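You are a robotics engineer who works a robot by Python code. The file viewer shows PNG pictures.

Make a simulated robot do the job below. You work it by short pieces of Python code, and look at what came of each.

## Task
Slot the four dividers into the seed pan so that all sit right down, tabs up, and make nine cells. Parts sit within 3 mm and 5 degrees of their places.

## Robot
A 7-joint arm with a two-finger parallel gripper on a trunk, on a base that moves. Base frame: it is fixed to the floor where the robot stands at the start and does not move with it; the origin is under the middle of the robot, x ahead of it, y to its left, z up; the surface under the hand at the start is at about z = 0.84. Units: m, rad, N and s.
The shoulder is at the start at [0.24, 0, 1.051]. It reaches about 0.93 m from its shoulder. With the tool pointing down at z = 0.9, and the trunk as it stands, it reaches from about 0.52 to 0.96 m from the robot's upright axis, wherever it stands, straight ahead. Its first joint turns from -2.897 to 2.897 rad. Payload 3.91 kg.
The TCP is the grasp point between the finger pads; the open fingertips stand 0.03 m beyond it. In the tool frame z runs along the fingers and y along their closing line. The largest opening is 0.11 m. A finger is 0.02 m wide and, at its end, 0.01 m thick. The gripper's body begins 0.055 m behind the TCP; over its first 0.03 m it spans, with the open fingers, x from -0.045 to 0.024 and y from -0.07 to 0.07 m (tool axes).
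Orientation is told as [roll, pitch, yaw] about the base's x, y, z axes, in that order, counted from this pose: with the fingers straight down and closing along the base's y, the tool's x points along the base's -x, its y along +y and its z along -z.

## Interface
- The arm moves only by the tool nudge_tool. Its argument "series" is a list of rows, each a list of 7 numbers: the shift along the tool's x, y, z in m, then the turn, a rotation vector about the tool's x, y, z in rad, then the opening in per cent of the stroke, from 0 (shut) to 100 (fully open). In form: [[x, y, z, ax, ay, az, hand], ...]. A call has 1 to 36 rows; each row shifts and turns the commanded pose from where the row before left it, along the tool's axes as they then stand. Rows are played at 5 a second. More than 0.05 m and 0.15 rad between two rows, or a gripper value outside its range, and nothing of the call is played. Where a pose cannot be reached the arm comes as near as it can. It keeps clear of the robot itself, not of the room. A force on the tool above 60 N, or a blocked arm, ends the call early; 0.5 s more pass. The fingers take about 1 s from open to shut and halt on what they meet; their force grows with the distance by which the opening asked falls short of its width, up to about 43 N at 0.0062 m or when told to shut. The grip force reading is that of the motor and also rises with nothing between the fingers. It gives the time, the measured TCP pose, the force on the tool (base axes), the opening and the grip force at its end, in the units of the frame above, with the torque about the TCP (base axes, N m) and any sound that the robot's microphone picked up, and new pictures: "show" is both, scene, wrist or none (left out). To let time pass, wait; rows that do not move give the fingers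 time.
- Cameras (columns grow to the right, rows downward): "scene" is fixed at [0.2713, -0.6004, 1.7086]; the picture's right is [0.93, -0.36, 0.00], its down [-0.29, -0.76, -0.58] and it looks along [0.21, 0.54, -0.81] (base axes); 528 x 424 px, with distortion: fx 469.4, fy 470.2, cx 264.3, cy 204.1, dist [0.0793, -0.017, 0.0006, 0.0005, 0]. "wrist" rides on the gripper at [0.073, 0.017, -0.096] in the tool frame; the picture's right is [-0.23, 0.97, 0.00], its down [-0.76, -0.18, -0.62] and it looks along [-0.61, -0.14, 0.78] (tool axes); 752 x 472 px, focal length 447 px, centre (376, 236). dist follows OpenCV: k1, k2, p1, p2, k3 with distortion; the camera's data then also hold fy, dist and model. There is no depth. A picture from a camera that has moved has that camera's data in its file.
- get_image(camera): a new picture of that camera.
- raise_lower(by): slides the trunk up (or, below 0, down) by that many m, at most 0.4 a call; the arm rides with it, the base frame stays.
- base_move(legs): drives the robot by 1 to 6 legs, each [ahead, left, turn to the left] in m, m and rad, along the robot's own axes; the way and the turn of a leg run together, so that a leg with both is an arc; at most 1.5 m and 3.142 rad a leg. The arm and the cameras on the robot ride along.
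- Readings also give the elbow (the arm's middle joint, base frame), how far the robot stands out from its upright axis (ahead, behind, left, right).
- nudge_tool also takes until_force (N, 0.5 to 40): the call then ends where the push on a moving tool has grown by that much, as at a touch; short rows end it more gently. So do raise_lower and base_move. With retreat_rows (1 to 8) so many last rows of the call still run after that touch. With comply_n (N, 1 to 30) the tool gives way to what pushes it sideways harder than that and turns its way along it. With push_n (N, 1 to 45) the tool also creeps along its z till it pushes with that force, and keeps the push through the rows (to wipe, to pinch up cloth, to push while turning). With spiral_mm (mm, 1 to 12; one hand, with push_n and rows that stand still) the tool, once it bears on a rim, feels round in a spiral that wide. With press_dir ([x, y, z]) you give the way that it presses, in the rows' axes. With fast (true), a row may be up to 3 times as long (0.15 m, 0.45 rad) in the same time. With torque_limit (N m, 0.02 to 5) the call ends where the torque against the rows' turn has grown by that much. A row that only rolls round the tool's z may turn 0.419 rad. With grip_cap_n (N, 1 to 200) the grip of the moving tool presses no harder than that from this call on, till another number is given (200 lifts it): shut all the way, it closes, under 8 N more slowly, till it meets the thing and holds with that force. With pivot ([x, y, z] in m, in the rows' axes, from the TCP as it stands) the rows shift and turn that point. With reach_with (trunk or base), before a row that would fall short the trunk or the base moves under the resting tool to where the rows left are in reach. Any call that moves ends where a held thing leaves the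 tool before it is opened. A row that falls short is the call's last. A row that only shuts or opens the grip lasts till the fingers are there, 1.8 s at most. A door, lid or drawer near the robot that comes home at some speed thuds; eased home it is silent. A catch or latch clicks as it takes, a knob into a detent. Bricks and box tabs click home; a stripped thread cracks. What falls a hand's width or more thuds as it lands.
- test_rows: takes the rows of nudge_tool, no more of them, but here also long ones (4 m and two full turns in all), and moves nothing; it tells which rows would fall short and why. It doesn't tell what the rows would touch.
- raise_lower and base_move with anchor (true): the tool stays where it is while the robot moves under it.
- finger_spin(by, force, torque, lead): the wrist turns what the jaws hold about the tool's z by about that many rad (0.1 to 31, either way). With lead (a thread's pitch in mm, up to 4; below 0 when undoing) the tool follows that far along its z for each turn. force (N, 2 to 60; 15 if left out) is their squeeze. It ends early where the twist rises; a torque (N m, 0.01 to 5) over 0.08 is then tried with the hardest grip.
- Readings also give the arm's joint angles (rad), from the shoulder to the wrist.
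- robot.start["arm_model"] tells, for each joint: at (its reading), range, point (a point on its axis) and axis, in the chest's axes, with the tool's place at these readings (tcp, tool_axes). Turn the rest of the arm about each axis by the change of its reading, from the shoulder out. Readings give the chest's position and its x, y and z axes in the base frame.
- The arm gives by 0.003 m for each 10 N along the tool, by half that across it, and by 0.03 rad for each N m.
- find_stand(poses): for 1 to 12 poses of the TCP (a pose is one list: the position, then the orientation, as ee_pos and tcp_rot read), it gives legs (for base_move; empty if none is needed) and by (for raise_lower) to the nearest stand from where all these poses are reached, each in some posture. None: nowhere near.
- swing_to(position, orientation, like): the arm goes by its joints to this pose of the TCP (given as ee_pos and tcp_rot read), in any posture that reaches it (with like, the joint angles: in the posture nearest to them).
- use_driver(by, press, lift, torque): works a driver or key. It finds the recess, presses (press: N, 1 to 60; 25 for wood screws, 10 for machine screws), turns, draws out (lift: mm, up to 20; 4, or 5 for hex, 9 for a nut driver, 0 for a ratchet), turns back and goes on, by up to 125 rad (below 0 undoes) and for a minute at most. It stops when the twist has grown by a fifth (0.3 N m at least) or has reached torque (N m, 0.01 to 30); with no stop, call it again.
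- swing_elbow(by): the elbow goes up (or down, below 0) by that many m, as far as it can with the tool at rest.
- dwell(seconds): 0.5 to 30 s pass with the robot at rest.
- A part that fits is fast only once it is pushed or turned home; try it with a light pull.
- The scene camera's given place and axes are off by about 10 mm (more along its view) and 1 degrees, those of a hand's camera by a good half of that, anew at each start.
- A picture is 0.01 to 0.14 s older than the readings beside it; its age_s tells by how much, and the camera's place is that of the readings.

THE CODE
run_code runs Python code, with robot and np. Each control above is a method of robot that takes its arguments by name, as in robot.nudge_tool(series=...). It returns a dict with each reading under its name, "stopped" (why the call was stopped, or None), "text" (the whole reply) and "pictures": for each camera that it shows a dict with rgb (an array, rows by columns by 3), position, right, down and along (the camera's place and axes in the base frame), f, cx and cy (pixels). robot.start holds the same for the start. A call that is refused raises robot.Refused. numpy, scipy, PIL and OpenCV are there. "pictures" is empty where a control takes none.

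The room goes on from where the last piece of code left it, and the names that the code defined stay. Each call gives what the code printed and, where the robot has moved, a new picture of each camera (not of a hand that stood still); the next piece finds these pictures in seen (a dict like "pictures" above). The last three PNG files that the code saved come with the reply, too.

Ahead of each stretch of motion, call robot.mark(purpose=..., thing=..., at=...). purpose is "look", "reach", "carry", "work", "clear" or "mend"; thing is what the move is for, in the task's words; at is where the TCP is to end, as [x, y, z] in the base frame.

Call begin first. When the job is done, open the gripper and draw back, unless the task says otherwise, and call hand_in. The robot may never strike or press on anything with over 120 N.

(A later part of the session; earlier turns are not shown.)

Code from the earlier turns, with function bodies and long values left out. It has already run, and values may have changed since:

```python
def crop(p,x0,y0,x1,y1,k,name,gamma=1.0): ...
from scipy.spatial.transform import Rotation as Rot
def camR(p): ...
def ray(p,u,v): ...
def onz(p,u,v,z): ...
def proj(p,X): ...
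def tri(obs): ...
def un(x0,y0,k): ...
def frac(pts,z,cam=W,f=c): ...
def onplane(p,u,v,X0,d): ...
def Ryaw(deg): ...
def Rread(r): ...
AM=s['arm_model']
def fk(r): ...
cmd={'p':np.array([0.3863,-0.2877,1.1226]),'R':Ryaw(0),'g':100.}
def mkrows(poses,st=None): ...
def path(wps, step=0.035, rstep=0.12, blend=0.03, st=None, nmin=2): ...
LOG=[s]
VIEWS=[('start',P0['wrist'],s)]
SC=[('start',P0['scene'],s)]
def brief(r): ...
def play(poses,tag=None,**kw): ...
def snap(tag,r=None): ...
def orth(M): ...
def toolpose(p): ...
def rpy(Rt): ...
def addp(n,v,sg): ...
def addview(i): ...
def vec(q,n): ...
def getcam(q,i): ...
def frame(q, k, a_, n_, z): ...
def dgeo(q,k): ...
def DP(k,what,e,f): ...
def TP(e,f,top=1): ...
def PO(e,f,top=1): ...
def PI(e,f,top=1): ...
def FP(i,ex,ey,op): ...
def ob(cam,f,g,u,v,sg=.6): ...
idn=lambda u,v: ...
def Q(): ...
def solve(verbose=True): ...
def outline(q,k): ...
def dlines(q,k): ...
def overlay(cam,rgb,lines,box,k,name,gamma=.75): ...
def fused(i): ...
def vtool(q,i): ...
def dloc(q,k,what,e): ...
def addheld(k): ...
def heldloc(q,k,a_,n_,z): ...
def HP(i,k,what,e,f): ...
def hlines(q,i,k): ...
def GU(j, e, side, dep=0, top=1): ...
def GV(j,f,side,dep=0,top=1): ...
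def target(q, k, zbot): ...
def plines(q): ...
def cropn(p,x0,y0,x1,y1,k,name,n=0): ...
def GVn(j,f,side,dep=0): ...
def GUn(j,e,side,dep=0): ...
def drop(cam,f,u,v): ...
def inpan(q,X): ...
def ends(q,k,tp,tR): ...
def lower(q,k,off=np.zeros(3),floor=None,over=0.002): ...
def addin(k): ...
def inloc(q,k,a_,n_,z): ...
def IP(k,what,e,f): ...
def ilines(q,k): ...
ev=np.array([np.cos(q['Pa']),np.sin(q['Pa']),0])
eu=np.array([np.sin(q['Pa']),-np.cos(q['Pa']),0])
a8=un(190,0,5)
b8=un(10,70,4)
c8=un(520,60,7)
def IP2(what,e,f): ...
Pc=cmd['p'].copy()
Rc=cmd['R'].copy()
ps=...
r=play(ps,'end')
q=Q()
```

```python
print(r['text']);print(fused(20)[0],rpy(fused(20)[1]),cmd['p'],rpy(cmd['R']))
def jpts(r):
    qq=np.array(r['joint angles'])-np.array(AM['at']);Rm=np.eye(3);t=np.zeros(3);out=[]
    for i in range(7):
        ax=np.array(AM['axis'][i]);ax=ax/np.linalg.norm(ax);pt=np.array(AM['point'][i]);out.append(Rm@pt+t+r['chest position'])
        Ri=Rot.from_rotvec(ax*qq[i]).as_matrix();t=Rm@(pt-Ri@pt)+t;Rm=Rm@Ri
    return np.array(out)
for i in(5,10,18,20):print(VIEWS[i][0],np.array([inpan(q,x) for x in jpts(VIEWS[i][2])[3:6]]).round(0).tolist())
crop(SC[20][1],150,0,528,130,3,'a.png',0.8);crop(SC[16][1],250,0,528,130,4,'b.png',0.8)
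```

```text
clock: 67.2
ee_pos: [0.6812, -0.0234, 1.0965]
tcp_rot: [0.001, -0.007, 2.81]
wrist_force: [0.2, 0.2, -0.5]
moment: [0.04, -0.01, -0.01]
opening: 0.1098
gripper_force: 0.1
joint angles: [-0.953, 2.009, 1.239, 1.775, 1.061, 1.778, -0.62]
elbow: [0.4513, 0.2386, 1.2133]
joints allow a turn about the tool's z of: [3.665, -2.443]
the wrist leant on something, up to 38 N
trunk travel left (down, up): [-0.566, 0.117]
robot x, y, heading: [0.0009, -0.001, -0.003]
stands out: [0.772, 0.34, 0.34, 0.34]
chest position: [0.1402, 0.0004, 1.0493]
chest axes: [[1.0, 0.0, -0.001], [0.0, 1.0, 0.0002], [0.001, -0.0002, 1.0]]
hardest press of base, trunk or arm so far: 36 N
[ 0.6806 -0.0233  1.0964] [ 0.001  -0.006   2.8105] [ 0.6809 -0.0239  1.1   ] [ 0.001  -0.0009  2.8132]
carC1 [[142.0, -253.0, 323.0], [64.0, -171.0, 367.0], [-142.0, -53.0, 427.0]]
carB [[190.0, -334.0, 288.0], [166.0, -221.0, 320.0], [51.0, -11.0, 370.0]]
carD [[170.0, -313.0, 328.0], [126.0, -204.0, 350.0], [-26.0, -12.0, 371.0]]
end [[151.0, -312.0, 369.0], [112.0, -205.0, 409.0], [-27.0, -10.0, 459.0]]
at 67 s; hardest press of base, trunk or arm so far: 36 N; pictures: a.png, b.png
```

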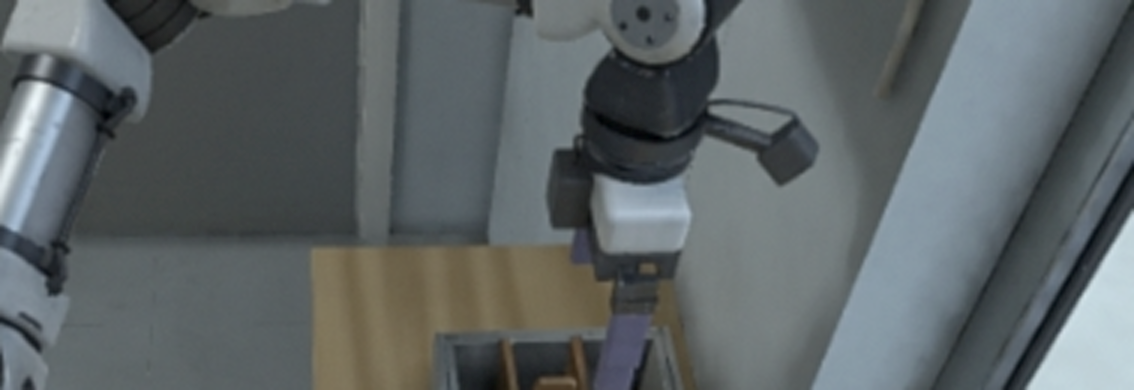

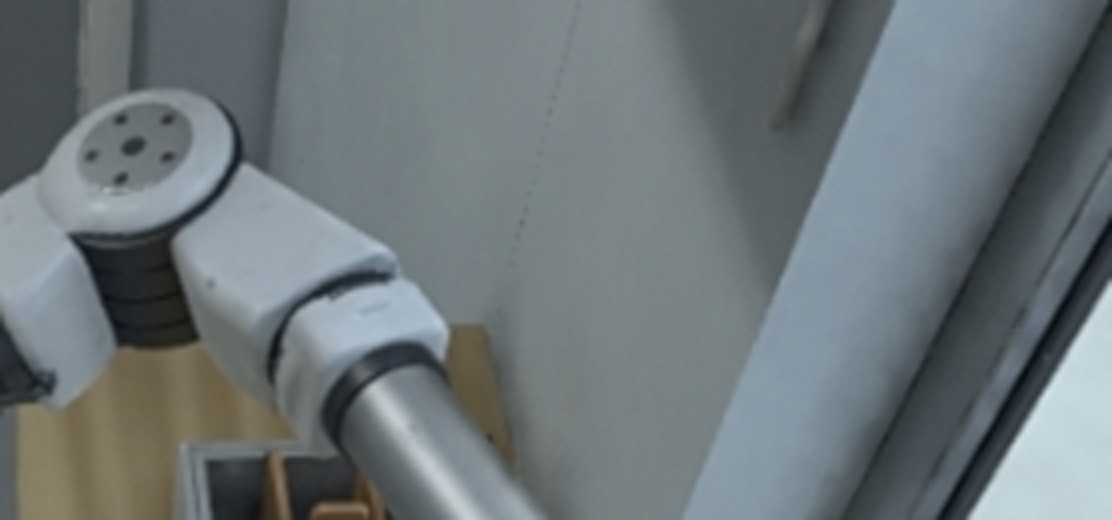

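```python
Pc=cmd['p'].copy()
robot.mark(purpose='mend',thing='wrist off the overhead obstacle',at=[0.635,-0.06,1.055])
r=play(path([([Pc[0],Pc[1],1.06],Rc,100),([0.635,-0.06,1.055],Rc,100)],step=0.02,blend=0.02),'end2');print(r['text'])
crop(SC[21][1],280,85,410,225,8,'c.png',0.75)
```

```text
t 69.0 stop: None pos [0.6368, -0.0599, 1.0553] rot [0.002, 0.002, 2.815] F [-0.1, -0.2, -0.1] M [0.02, 0.01, -0.01] open 0.1098 gf 0.1
clock: 69.0
ee_pos: [0.6368, -0.0599, 1.0553]
tcp_rot: [0.002, 0.002, 2.815]
wrist_force: [-0.1, -0.2, -0.1]
moment: [0.02, 0.01, -0.01]
opening: 0.1098
gripper_force: 0.1
joint angles: [-0.96, 1.976, 1.237, 1.988, 1.065, 1.684, -0.799]
elbow: [0.4539, 0.2458, 1.2048]
joints allow a turn about the tool's z of: [3.84, -2.269]
the wrist leant on something, up to 44 N
trunk travel left (down, up): [-0.566, 0.117]
robot x, y, heading: [0.0012, -0.001, -0.003]
stands out: [0.726, 0.34, 0.34, 0.34]
chest position: [0.1405, 0.0003, 1.0499]
chest axes: [[1.0, 0.0, 0.0], [0.0, 1.0, 0.0], [0.0, 0.0, 1.0]]
hardest press of base, trunk or arm so far: 44 N
at 69 s; hardest press of base, trunk or arm so far: 44 N; pictures: scene, wrist, c.png
```

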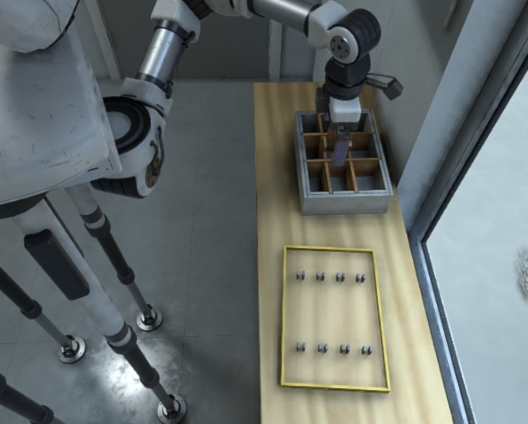

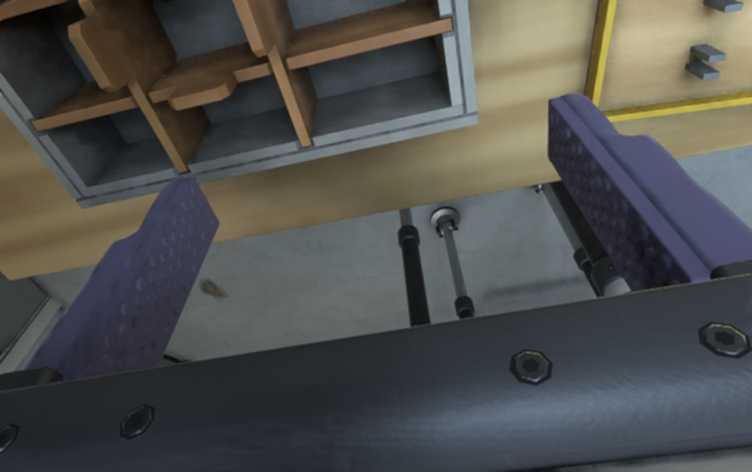

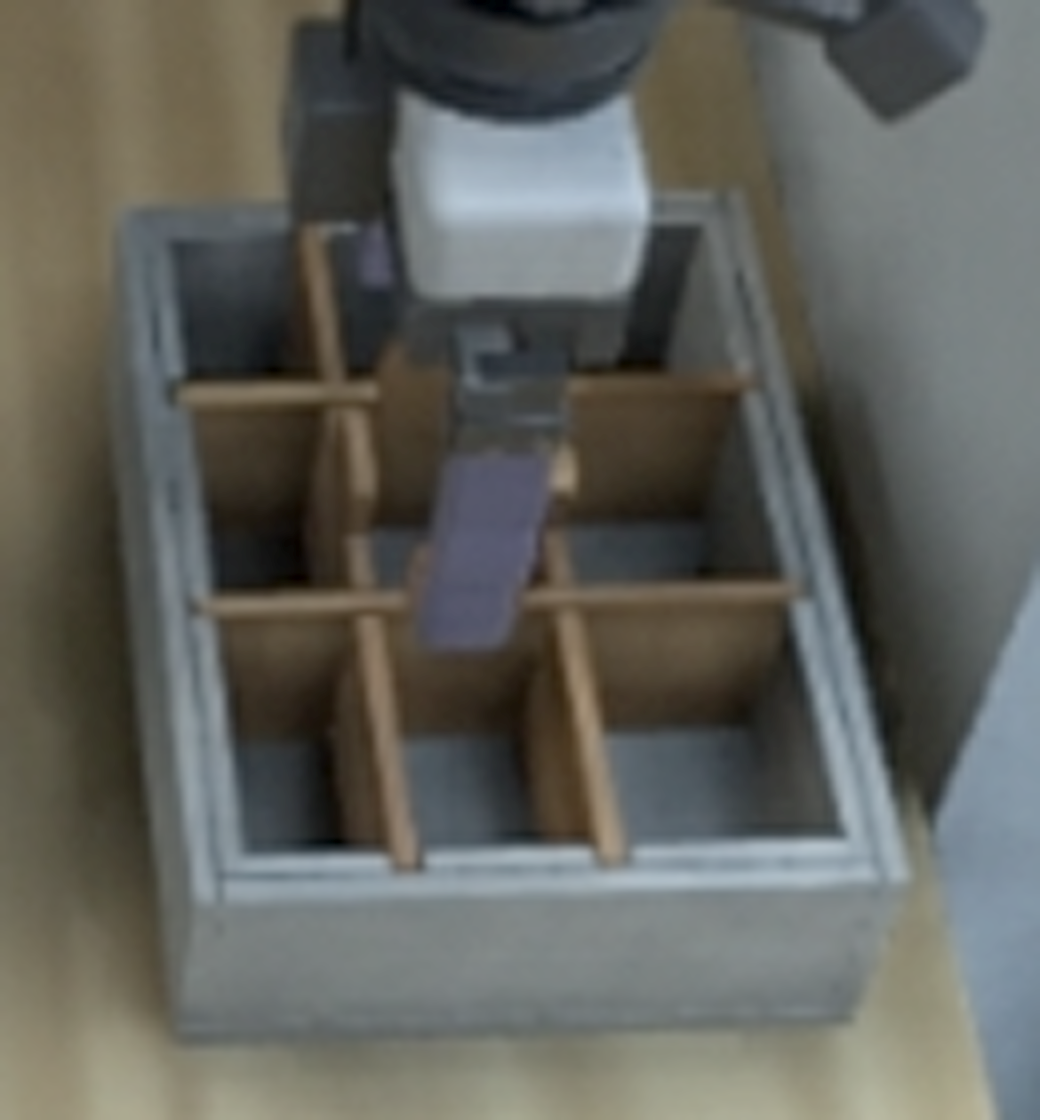

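```python
print(robot.dwell(seconds=0.5)['text'])
print([ (x['clock'],l) for x in LOG for l in x.get('text','').split('\n') if any(w in l for w in('leant','sound','thud','heard'))])
```

```text
clock: 69.5
ee_pos: [0.637, -0.0598, 1.0552]
tcp_rot: [0.002, 0.001, 2.814]
wrist_force: [0.8, 0.5, 0.2]
mean force: [-0.17, 0.25, 0.1]
moment: [-0.01, 0.01, 0.0]
opening: 0.1098
gripper_force: 0.0
joint angles: [-0.96, 1.976, 1.239, 1.986, 1.065, 1.684, -0.798]
elbow: [0.4539, 0.2458, 1.2048]
trunk travel left (down, up): [-0.566, 0.117]
robot x, y, heading: [0.0012, -0.001, -0.003]
stands out: [0.726, 0.34, 0.34, 0.34]
chest position: [0.1405, 0.0003, 1.0499]
chest axes: [[1.0, 0.0, 0.0], [0.0, 1.0, 0.0], [0.0, 0.0, 1.0]]
hardest press of base, trunk or arm so far: 44 N
[(67.2, 'the wrist leant on something, up to 38 N'), (69.0, 'the wrist leant on something, up to 44 N')]
at 69 s; hardest press of base, trunk or arm so far: 44 N; pictures: scene, wrist
```

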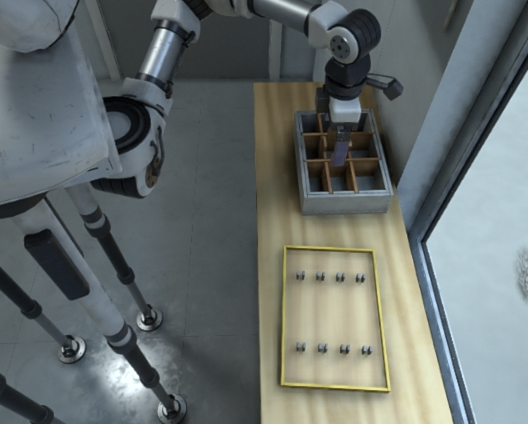

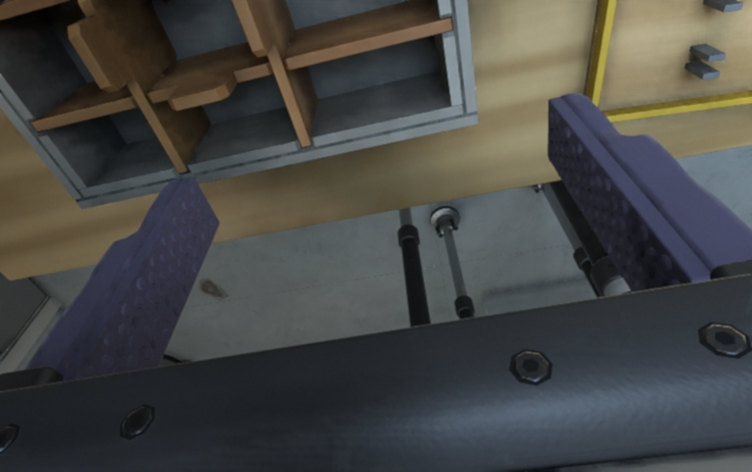

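Request:
hand_in()

```text
Handed in.
```

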